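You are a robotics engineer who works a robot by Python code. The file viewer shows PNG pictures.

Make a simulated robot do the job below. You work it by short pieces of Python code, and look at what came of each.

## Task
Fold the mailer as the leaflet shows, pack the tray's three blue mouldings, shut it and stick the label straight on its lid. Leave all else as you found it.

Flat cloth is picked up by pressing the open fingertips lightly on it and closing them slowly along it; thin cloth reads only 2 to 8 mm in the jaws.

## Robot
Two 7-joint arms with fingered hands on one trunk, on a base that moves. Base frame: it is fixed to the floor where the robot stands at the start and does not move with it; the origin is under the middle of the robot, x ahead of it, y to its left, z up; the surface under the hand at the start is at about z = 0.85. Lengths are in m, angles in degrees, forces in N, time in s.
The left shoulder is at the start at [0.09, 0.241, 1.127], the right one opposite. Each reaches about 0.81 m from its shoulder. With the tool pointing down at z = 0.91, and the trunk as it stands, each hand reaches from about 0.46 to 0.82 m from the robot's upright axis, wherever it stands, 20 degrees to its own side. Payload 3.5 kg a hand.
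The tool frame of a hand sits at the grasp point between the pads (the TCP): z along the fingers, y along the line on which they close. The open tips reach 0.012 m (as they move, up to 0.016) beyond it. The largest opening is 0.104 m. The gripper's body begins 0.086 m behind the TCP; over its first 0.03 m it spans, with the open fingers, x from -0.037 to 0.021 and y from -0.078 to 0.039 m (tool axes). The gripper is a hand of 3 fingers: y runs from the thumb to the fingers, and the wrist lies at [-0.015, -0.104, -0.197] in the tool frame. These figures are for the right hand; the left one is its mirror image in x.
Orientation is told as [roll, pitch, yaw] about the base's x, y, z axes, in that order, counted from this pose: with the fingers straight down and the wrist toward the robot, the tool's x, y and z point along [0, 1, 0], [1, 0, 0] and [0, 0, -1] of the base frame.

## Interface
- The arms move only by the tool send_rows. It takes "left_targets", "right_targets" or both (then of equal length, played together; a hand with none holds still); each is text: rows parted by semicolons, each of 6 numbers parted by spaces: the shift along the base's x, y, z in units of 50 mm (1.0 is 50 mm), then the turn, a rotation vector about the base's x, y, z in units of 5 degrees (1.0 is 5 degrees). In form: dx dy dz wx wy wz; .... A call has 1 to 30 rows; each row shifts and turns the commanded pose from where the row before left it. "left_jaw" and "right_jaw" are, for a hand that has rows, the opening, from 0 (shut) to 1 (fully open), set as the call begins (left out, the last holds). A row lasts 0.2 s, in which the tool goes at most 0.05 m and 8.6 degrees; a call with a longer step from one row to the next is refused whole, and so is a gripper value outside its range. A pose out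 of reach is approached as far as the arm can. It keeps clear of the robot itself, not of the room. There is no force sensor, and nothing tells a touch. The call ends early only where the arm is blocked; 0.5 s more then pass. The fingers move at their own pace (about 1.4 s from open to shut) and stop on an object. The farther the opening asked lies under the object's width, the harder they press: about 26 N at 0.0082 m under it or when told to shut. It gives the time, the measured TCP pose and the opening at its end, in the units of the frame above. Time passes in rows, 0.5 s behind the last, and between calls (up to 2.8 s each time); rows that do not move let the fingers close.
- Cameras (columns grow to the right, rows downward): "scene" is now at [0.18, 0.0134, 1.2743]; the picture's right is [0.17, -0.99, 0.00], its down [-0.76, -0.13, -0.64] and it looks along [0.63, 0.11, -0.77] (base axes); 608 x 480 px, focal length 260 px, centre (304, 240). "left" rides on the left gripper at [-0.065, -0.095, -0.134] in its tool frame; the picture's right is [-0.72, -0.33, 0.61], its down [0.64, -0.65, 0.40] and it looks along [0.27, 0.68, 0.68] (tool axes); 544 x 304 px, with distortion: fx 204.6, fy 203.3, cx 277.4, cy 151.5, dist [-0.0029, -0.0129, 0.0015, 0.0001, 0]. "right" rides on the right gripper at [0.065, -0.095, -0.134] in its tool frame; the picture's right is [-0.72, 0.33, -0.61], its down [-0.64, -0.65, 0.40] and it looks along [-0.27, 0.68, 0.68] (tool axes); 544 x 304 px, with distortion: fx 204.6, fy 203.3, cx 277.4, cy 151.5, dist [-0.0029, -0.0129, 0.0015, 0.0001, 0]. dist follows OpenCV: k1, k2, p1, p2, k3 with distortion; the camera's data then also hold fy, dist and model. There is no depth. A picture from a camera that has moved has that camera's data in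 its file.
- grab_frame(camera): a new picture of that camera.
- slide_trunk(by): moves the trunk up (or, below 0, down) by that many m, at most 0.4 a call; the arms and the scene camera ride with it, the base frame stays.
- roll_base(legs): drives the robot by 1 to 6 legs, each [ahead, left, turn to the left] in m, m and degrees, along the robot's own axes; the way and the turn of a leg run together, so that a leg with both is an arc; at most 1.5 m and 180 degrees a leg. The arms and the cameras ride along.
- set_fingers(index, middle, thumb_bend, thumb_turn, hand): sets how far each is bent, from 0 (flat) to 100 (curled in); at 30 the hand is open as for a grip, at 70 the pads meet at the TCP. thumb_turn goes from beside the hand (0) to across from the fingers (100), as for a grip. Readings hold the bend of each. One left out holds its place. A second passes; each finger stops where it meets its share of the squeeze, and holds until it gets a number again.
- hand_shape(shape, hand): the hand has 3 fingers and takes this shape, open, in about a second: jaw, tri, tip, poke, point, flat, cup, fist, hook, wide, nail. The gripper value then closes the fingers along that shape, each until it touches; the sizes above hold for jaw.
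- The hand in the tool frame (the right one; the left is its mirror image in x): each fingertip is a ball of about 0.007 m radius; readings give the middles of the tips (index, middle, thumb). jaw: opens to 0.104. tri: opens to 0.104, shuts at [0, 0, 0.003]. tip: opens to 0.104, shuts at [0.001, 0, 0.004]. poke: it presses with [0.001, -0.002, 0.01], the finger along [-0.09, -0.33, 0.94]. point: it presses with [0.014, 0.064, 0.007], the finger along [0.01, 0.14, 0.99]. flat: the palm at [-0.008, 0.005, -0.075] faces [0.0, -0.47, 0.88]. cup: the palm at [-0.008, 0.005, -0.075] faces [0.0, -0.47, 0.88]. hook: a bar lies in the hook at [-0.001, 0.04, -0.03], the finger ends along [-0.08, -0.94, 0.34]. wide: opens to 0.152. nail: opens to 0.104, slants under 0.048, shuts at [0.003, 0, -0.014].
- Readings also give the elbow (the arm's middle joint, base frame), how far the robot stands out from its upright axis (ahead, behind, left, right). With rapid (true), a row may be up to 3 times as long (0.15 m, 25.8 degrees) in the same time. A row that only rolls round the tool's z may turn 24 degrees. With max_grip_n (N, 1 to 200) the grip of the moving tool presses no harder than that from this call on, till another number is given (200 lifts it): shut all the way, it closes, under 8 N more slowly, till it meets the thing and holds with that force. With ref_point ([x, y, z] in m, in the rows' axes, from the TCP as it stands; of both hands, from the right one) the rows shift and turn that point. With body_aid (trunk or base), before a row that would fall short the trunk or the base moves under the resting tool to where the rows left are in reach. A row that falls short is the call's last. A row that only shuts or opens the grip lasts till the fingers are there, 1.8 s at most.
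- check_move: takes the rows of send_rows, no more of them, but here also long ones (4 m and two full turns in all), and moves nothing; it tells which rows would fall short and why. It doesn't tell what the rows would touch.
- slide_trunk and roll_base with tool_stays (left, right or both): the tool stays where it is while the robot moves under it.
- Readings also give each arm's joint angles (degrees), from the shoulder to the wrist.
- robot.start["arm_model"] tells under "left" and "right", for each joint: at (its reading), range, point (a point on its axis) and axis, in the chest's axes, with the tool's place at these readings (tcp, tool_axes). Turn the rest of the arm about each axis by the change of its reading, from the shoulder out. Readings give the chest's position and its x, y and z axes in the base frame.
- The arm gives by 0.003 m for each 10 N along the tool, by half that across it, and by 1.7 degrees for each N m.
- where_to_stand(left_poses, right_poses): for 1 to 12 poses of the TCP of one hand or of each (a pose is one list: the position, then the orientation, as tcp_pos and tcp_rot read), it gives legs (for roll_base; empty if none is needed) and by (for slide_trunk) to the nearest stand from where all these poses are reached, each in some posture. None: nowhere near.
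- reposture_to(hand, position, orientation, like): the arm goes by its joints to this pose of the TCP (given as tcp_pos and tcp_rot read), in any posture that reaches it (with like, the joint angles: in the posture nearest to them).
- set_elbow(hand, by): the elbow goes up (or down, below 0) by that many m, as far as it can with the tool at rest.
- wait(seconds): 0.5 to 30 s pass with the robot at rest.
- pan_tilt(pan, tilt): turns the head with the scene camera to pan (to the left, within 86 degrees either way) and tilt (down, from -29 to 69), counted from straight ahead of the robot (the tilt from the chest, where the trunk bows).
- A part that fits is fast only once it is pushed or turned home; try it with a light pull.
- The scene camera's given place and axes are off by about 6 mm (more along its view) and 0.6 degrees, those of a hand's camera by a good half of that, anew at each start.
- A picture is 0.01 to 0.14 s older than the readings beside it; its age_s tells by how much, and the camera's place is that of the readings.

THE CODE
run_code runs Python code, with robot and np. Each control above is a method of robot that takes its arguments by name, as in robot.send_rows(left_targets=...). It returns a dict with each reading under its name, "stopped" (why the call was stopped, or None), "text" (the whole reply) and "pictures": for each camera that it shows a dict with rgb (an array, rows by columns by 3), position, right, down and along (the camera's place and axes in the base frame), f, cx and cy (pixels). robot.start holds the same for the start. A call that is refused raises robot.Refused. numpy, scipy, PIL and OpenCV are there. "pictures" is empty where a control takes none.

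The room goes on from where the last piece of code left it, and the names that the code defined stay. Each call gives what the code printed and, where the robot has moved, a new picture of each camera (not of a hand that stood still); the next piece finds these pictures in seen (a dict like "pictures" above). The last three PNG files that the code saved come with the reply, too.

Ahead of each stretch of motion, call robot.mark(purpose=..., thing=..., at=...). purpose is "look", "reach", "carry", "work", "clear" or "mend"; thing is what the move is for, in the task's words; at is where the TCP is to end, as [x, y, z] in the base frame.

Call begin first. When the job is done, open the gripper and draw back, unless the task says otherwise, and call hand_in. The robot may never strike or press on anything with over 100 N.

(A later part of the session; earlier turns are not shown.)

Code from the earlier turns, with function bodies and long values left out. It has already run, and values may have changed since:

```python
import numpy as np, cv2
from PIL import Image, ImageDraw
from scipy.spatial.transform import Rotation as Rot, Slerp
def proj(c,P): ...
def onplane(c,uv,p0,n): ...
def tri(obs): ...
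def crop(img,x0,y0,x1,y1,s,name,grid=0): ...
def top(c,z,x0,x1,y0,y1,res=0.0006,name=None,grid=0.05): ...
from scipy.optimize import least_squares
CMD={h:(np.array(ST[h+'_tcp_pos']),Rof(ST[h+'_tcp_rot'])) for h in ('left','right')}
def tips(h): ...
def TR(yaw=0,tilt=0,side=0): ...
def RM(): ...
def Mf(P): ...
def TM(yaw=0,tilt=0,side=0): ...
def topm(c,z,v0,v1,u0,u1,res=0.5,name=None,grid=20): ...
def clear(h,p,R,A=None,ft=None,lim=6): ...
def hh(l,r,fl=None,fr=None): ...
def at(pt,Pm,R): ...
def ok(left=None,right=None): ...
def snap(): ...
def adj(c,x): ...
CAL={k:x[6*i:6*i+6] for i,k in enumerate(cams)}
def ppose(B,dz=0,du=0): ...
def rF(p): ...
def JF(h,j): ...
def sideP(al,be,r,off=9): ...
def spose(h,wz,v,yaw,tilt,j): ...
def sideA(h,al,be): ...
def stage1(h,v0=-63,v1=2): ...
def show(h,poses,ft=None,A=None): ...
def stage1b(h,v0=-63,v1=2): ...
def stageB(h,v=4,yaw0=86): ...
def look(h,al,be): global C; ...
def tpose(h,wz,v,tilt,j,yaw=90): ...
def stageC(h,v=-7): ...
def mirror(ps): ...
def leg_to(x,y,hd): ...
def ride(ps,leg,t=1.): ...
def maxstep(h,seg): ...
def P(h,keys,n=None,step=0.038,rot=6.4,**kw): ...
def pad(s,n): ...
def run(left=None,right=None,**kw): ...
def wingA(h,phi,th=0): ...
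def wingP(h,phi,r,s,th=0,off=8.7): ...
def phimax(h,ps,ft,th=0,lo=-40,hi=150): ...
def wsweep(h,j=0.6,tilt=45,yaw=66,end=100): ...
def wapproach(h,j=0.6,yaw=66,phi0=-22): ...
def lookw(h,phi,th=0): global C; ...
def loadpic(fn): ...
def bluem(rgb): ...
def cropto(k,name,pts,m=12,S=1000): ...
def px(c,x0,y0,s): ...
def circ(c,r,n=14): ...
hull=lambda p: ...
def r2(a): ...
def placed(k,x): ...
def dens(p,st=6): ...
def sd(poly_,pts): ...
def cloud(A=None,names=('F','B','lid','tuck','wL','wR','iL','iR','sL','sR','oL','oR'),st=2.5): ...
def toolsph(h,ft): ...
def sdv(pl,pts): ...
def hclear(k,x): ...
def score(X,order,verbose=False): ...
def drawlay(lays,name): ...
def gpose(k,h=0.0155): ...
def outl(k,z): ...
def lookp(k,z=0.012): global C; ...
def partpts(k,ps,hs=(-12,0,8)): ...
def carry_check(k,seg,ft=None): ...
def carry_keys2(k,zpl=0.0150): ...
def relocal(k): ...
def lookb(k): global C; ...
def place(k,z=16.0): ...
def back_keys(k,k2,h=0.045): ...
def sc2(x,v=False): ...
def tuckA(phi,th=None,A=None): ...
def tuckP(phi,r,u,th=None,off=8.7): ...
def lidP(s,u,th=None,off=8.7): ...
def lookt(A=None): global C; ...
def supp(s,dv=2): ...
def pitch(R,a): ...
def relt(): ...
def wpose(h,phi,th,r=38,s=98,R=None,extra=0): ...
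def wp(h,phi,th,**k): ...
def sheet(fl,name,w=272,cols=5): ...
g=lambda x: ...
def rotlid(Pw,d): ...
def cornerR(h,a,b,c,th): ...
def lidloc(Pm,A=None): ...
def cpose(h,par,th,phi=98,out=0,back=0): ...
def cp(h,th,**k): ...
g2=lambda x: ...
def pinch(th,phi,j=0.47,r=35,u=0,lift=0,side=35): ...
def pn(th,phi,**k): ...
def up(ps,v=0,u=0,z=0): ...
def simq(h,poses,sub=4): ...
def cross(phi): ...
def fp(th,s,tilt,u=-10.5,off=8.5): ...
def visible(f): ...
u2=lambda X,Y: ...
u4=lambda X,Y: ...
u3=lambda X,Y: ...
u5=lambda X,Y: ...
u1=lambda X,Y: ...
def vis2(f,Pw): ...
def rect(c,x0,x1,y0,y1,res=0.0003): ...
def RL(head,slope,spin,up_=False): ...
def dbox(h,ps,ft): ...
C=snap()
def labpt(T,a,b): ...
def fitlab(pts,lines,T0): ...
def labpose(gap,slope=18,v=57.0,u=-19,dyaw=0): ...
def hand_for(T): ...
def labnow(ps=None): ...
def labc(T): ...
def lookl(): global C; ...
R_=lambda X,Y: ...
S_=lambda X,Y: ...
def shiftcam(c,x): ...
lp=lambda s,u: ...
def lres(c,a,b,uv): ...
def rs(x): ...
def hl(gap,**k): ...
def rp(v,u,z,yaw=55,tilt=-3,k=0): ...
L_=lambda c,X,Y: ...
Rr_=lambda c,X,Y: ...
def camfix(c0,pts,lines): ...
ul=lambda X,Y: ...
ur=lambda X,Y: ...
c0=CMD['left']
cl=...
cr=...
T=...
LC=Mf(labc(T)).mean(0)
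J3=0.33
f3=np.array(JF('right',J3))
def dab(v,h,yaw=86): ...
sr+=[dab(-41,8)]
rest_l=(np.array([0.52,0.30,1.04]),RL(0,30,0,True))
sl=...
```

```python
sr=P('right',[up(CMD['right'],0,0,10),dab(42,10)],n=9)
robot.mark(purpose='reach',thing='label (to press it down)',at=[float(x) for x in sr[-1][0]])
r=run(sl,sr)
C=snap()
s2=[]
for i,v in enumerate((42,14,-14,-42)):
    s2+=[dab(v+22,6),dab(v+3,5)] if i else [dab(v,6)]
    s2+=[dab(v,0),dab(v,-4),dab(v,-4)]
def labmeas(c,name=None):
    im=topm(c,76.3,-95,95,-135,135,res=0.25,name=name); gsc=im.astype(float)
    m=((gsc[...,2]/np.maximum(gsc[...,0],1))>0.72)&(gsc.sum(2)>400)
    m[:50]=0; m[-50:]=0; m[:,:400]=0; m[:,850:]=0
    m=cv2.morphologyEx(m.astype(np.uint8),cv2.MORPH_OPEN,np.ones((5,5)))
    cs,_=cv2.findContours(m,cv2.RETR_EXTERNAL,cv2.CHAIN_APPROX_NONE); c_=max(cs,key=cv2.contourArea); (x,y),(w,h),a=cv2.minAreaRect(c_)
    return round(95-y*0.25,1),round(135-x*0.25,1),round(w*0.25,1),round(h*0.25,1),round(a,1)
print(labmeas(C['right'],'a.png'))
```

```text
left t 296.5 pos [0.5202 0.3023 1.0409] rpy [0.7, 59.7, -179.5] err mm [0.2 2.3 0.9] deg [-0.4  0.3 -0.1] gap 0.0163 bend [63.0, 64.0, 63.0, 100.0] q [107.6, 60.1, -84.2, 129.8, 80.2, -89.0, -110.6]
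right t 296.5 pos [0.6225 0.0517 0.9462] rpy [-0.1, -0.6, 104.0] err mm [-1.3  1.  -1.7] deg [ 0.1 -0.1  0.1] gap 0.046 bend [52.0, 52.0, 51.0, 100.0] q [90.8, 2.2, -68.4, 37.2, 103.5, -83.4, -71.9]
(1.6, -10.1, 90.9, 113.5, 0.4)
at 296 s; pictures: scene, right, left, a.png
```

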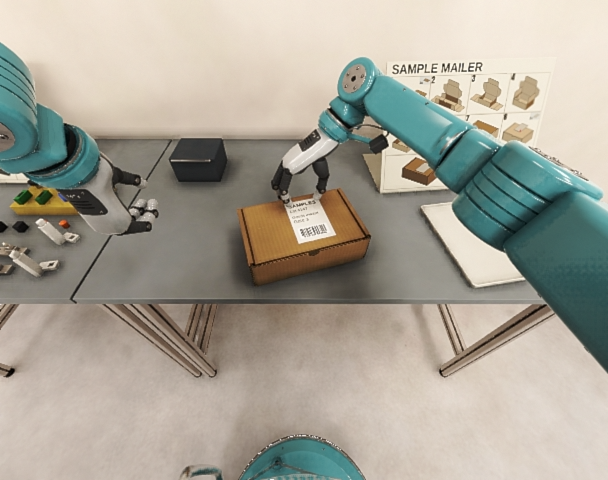

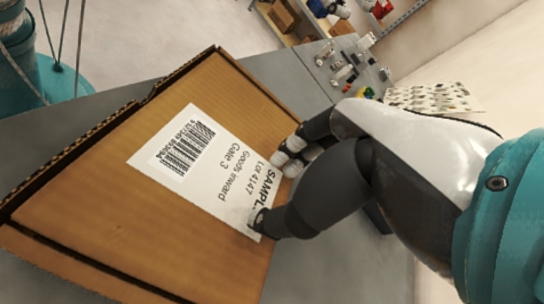

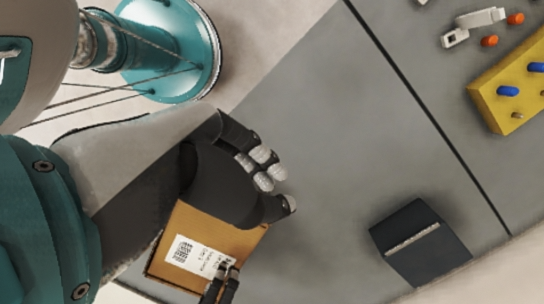

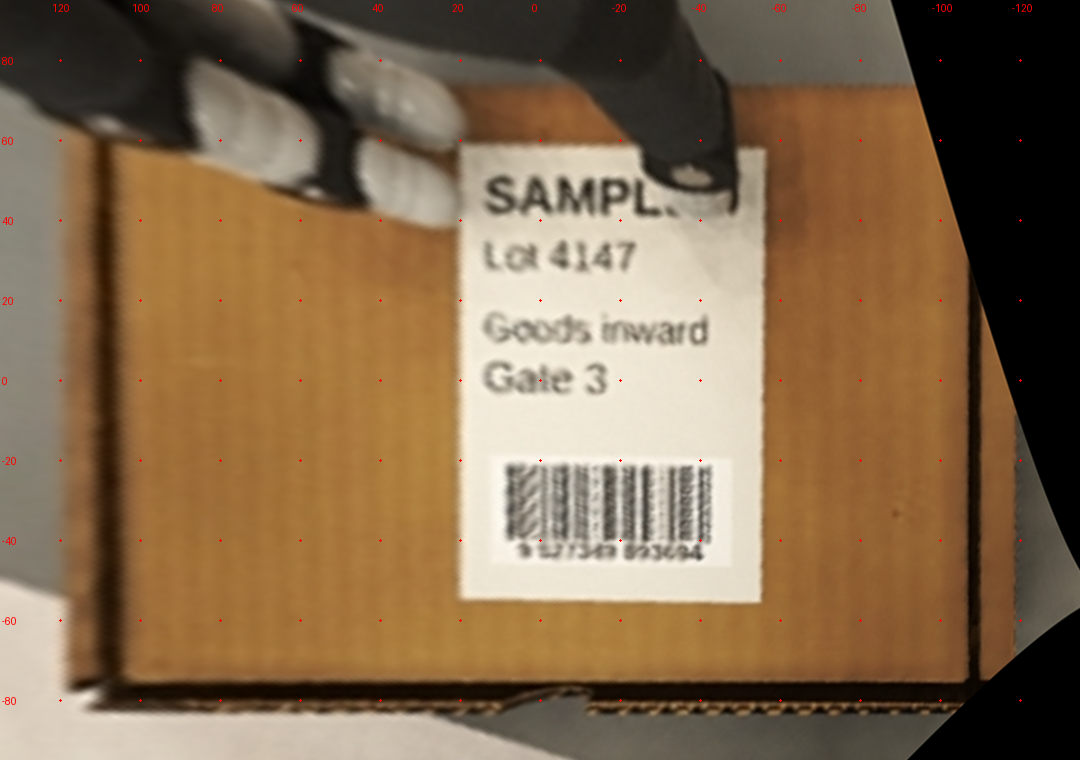

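```python
robot.mark(purpose='work',thing='label (press it on)',at=[float(x) for x in s2[-1][0]])
r=run(None,s2,rj=J3)
print(np.round(Mf(tips('right')),1))
C=snap(); print(labmeas(C['right'],'a.png')); crop(g(C['scene']['rgb']),220,150,400,300,6,'b.png',20)
```

```text
right t 300.7 pos [0.5416 0.0261 0.9349] rpy [-0.2, -0.4, 103.9] err mm [-2.3  1.2  3.2] deg [-0.  -0.2 -0. ] gap 0.0361 bend [57.0, 57.0, 56.0, 100.0] q [84.0, 22.1, -70.5, 79.7, 101.8, -75.9, -51.2]
[[-47.2   7.2  81.1]
 [-31.2   5.9  81.7]
 [-45.2 -42.7  81.5]]
(-1.5, -15.5, 83.3, 114.5, 0.9)
at 301 s; pictures: scene, right, a.png, b.png
```

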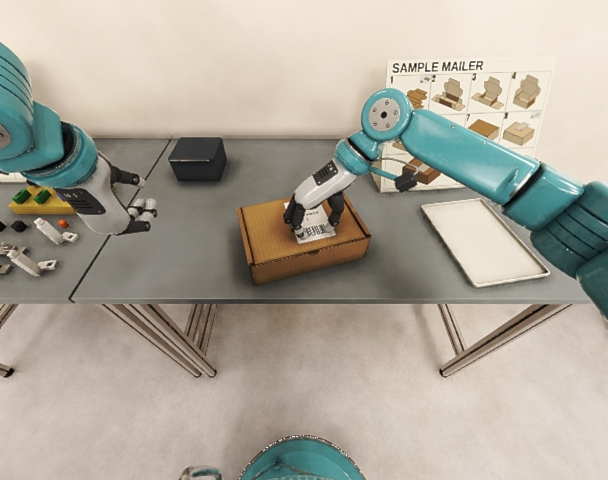

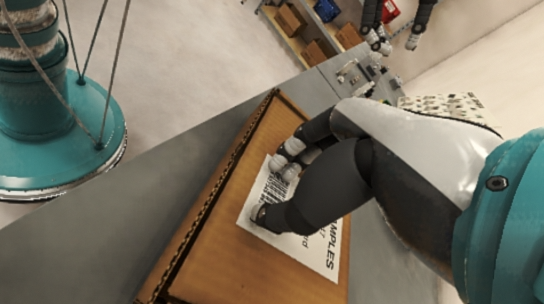

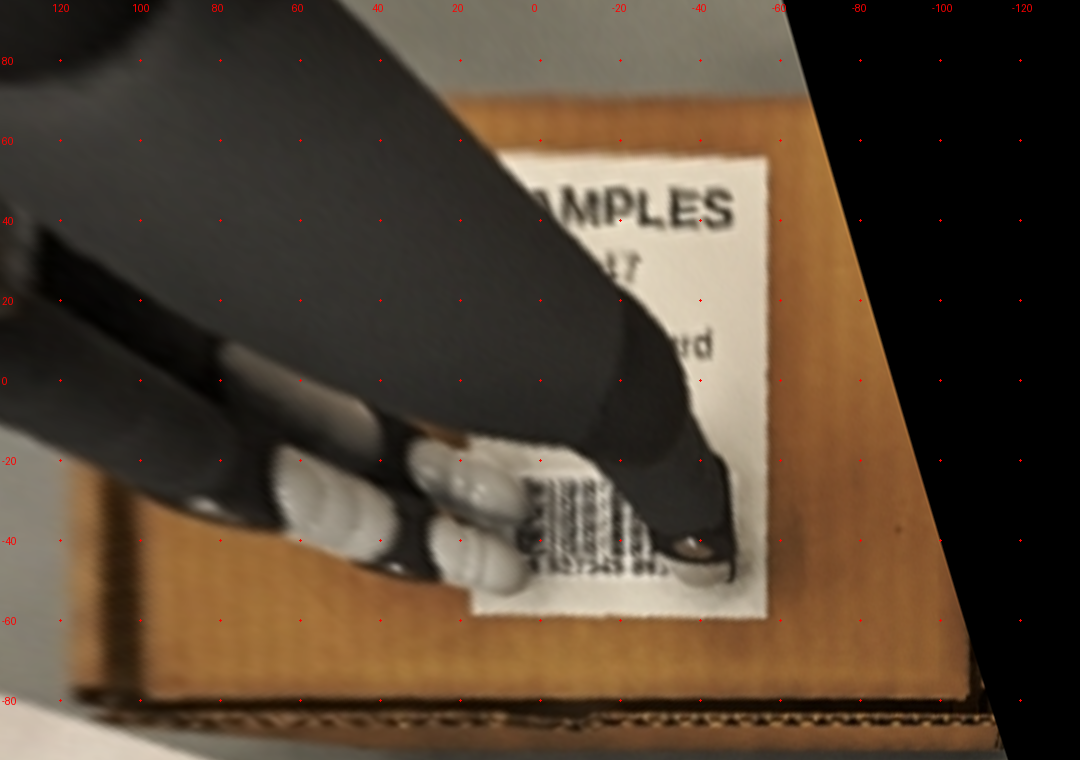

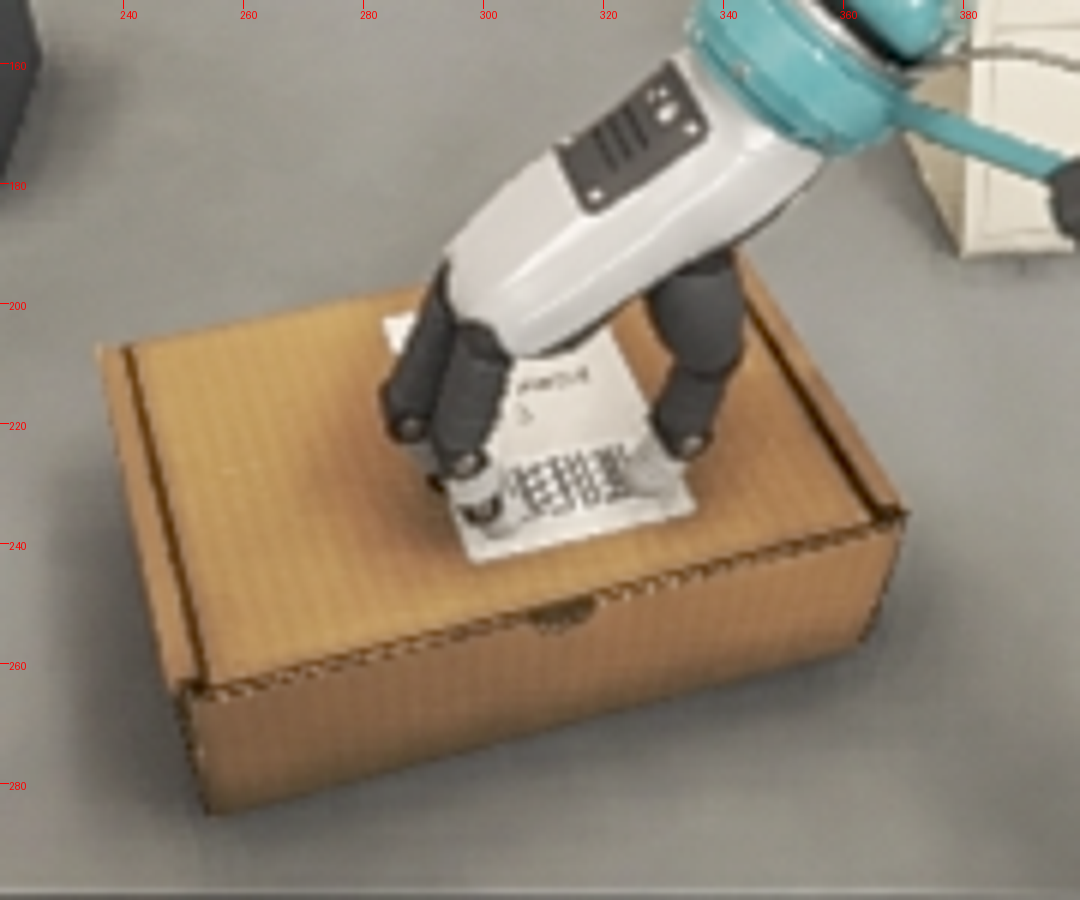

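```python
rest_r=(np.array([0.52,-0.24,1.05]),TR(40,25))
robot.mark(purpose='clear',thing='mailer with its label',at=[float(x) for x in rest_r[0]])
c0=CMD['right']
r=run(None,[up(c0,0,0,8),up(c0,0,-2,24),up(c0,0,-10,48)])
sr=P('right',[(np.array([0.53,-0.08,1.03]),TR(80,10)),rest_r],rot=7.2)
sl=P('left',[(CMD['left'][0]+np.array([-0.005,0.02,0.01]),CMD['left'][1])],n=4)
r=run(sl,sr,lj=1.0,rj=1.0,max_grip_n=200)
C=snap(); print(labmeas(C['scene'],'a.png')); crop(g(C['scene']['rgb']),220,150,400,300,6,'b.png',20)
s0=robot.start['pictures']['scene']
A0=top(adj(s0,CAL['scene']),0.8503,0.42,1.05,-0.7,0.9,res=0.0014); A1=top(C['scene'],0.8503,0.42,1.05,-0.7,0.9,res=0.0014)
Image.fromarray(np.vstack([A0,A1])).save('c.png')
```

```text
right t 301.6 pos [0.5448 0.0149 0.9799] rpy [-0.1, -0.6, 103.8] err mm [-2.2 -0.5  0.2] deg [ 0.1 -0.1 -0.1] gap 0.0351 bend [57.0, 56.0, 56.0, 100.0] q [88.4, 23.1, -68.9, 79.3, 105.3, -79.8, -50.1]
left t 304.4 pos [0.5165 0.3205 1.0512] rpy [0.5, 59.8, -179.5] err mm [1.5 0.5 1.2] deg [-0.3  0.2  0.1] gap 0.0975 bend [30.0, 30.0, 33.0, 97.0] q [108.9, 63.8, -82.6, 130.1, 82.6, -90.0, -114.1]
right t 304.4 pos [ 0.5172 -0.2403  1.0499] rpy [0.3, -25.4, 39.9] err mm [-2.8 -0.3 -0.1] deg [ 0.5 -0.1  0. ] gap 0.0982 bend [30.0, 30.0, 34.0, 98.0] q [68.6, 90.4, -54.1, 122.8, 105.0, -32.5, -13.5]
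(0.6, -17.8, 77.3, 119.2, 1.1)
at 306 s; pictures: scene, right, left, a.png, b.png, c.png
```

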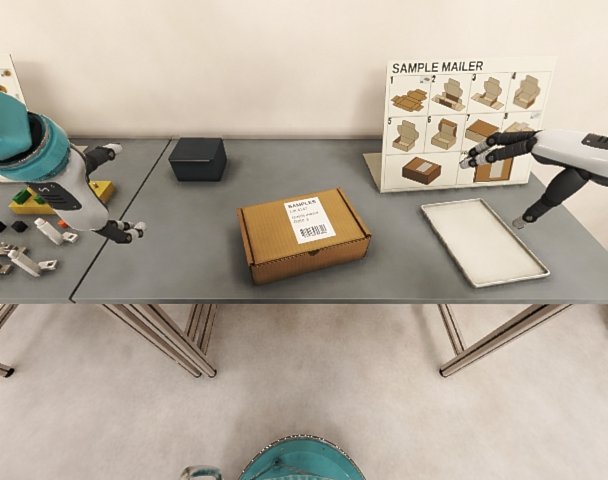

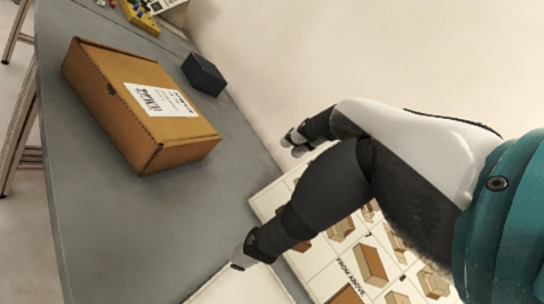

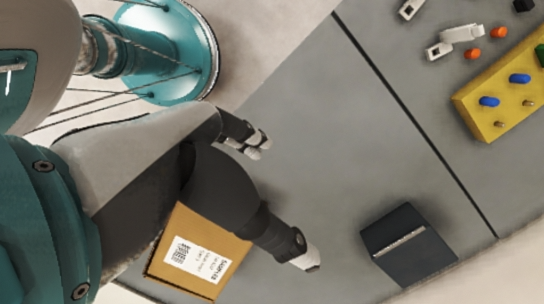

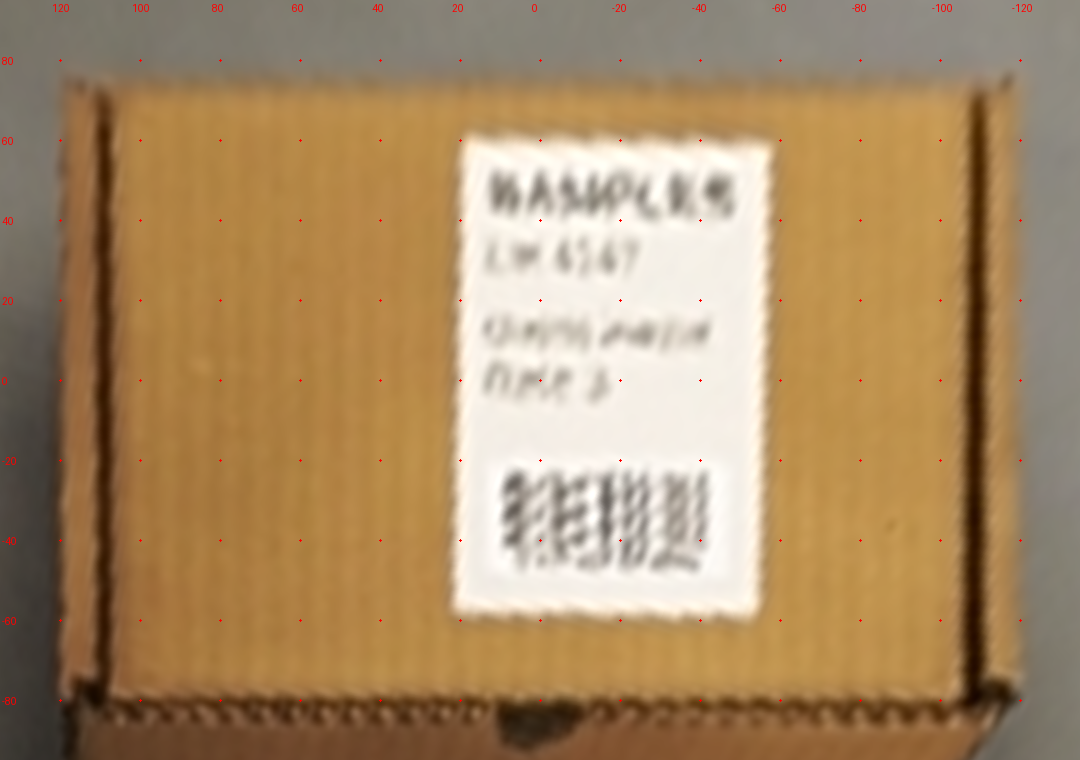

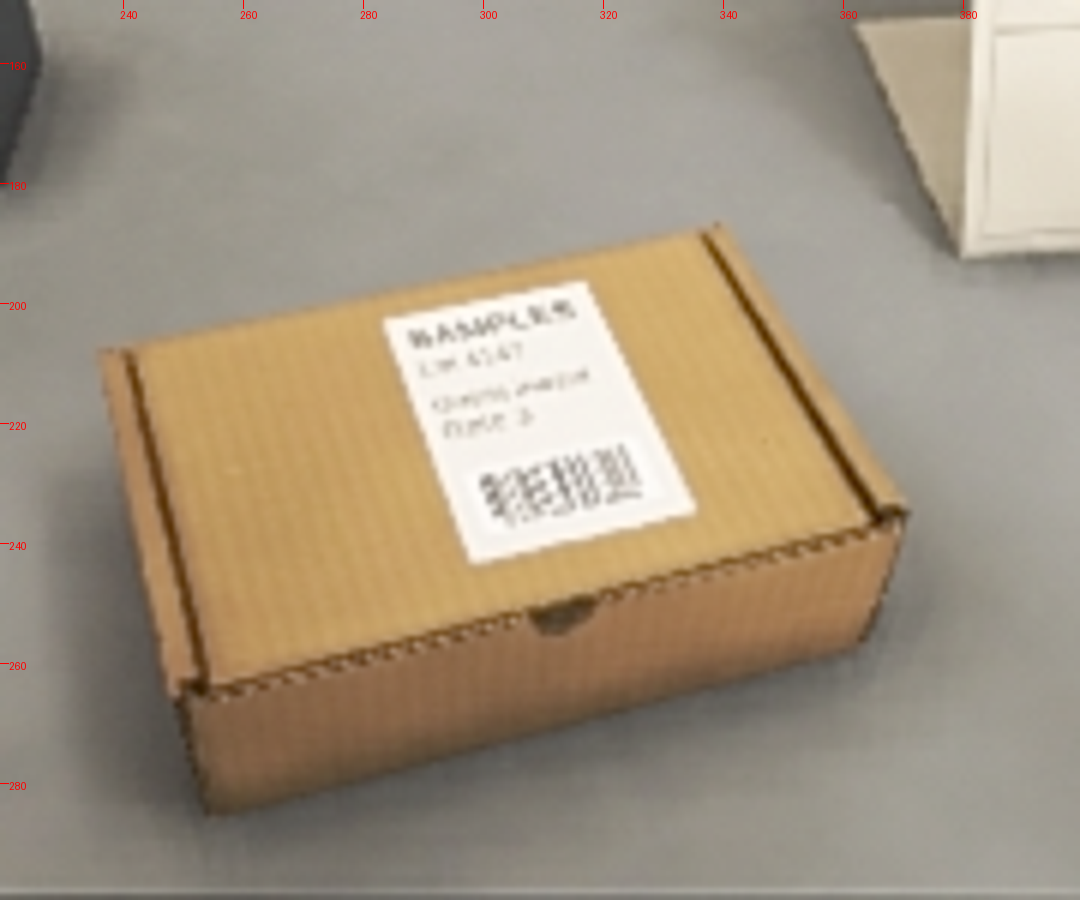

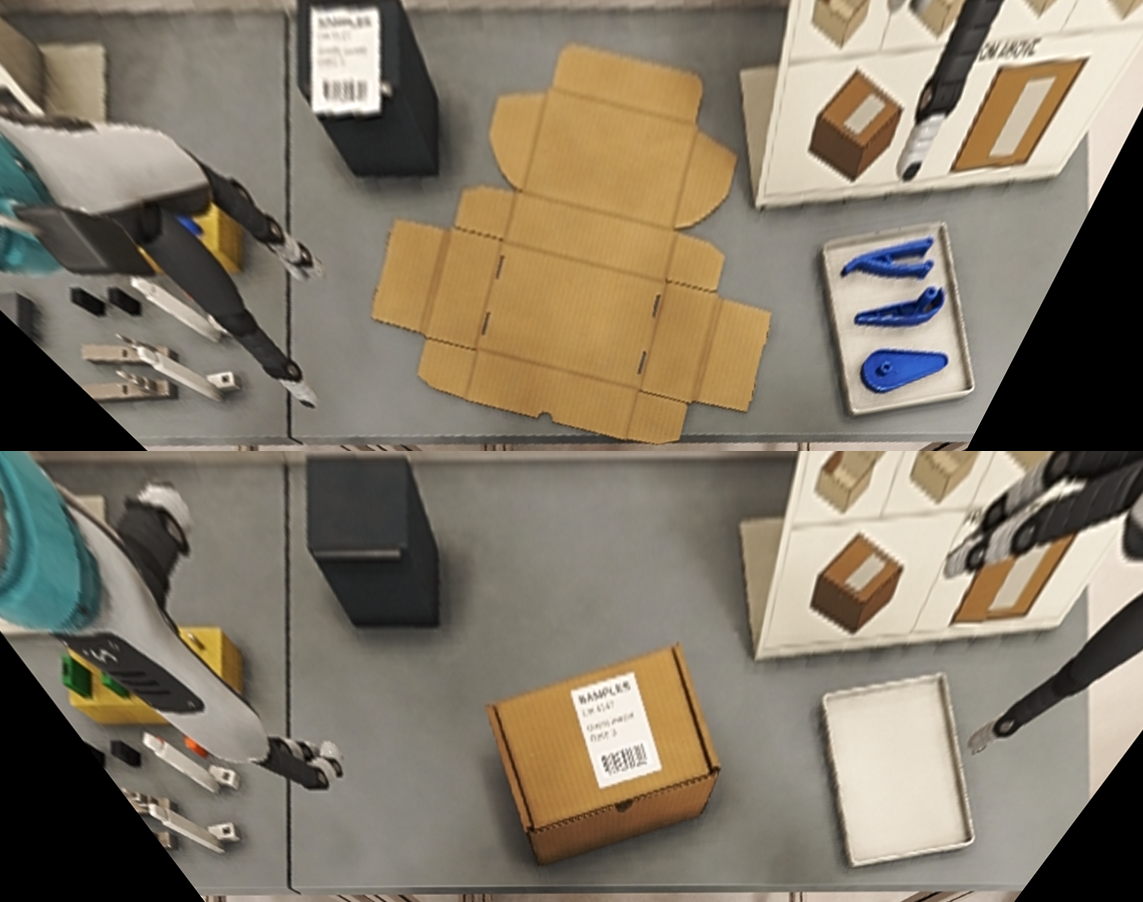

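Request:
hand_in()

```text
Handed in.
```

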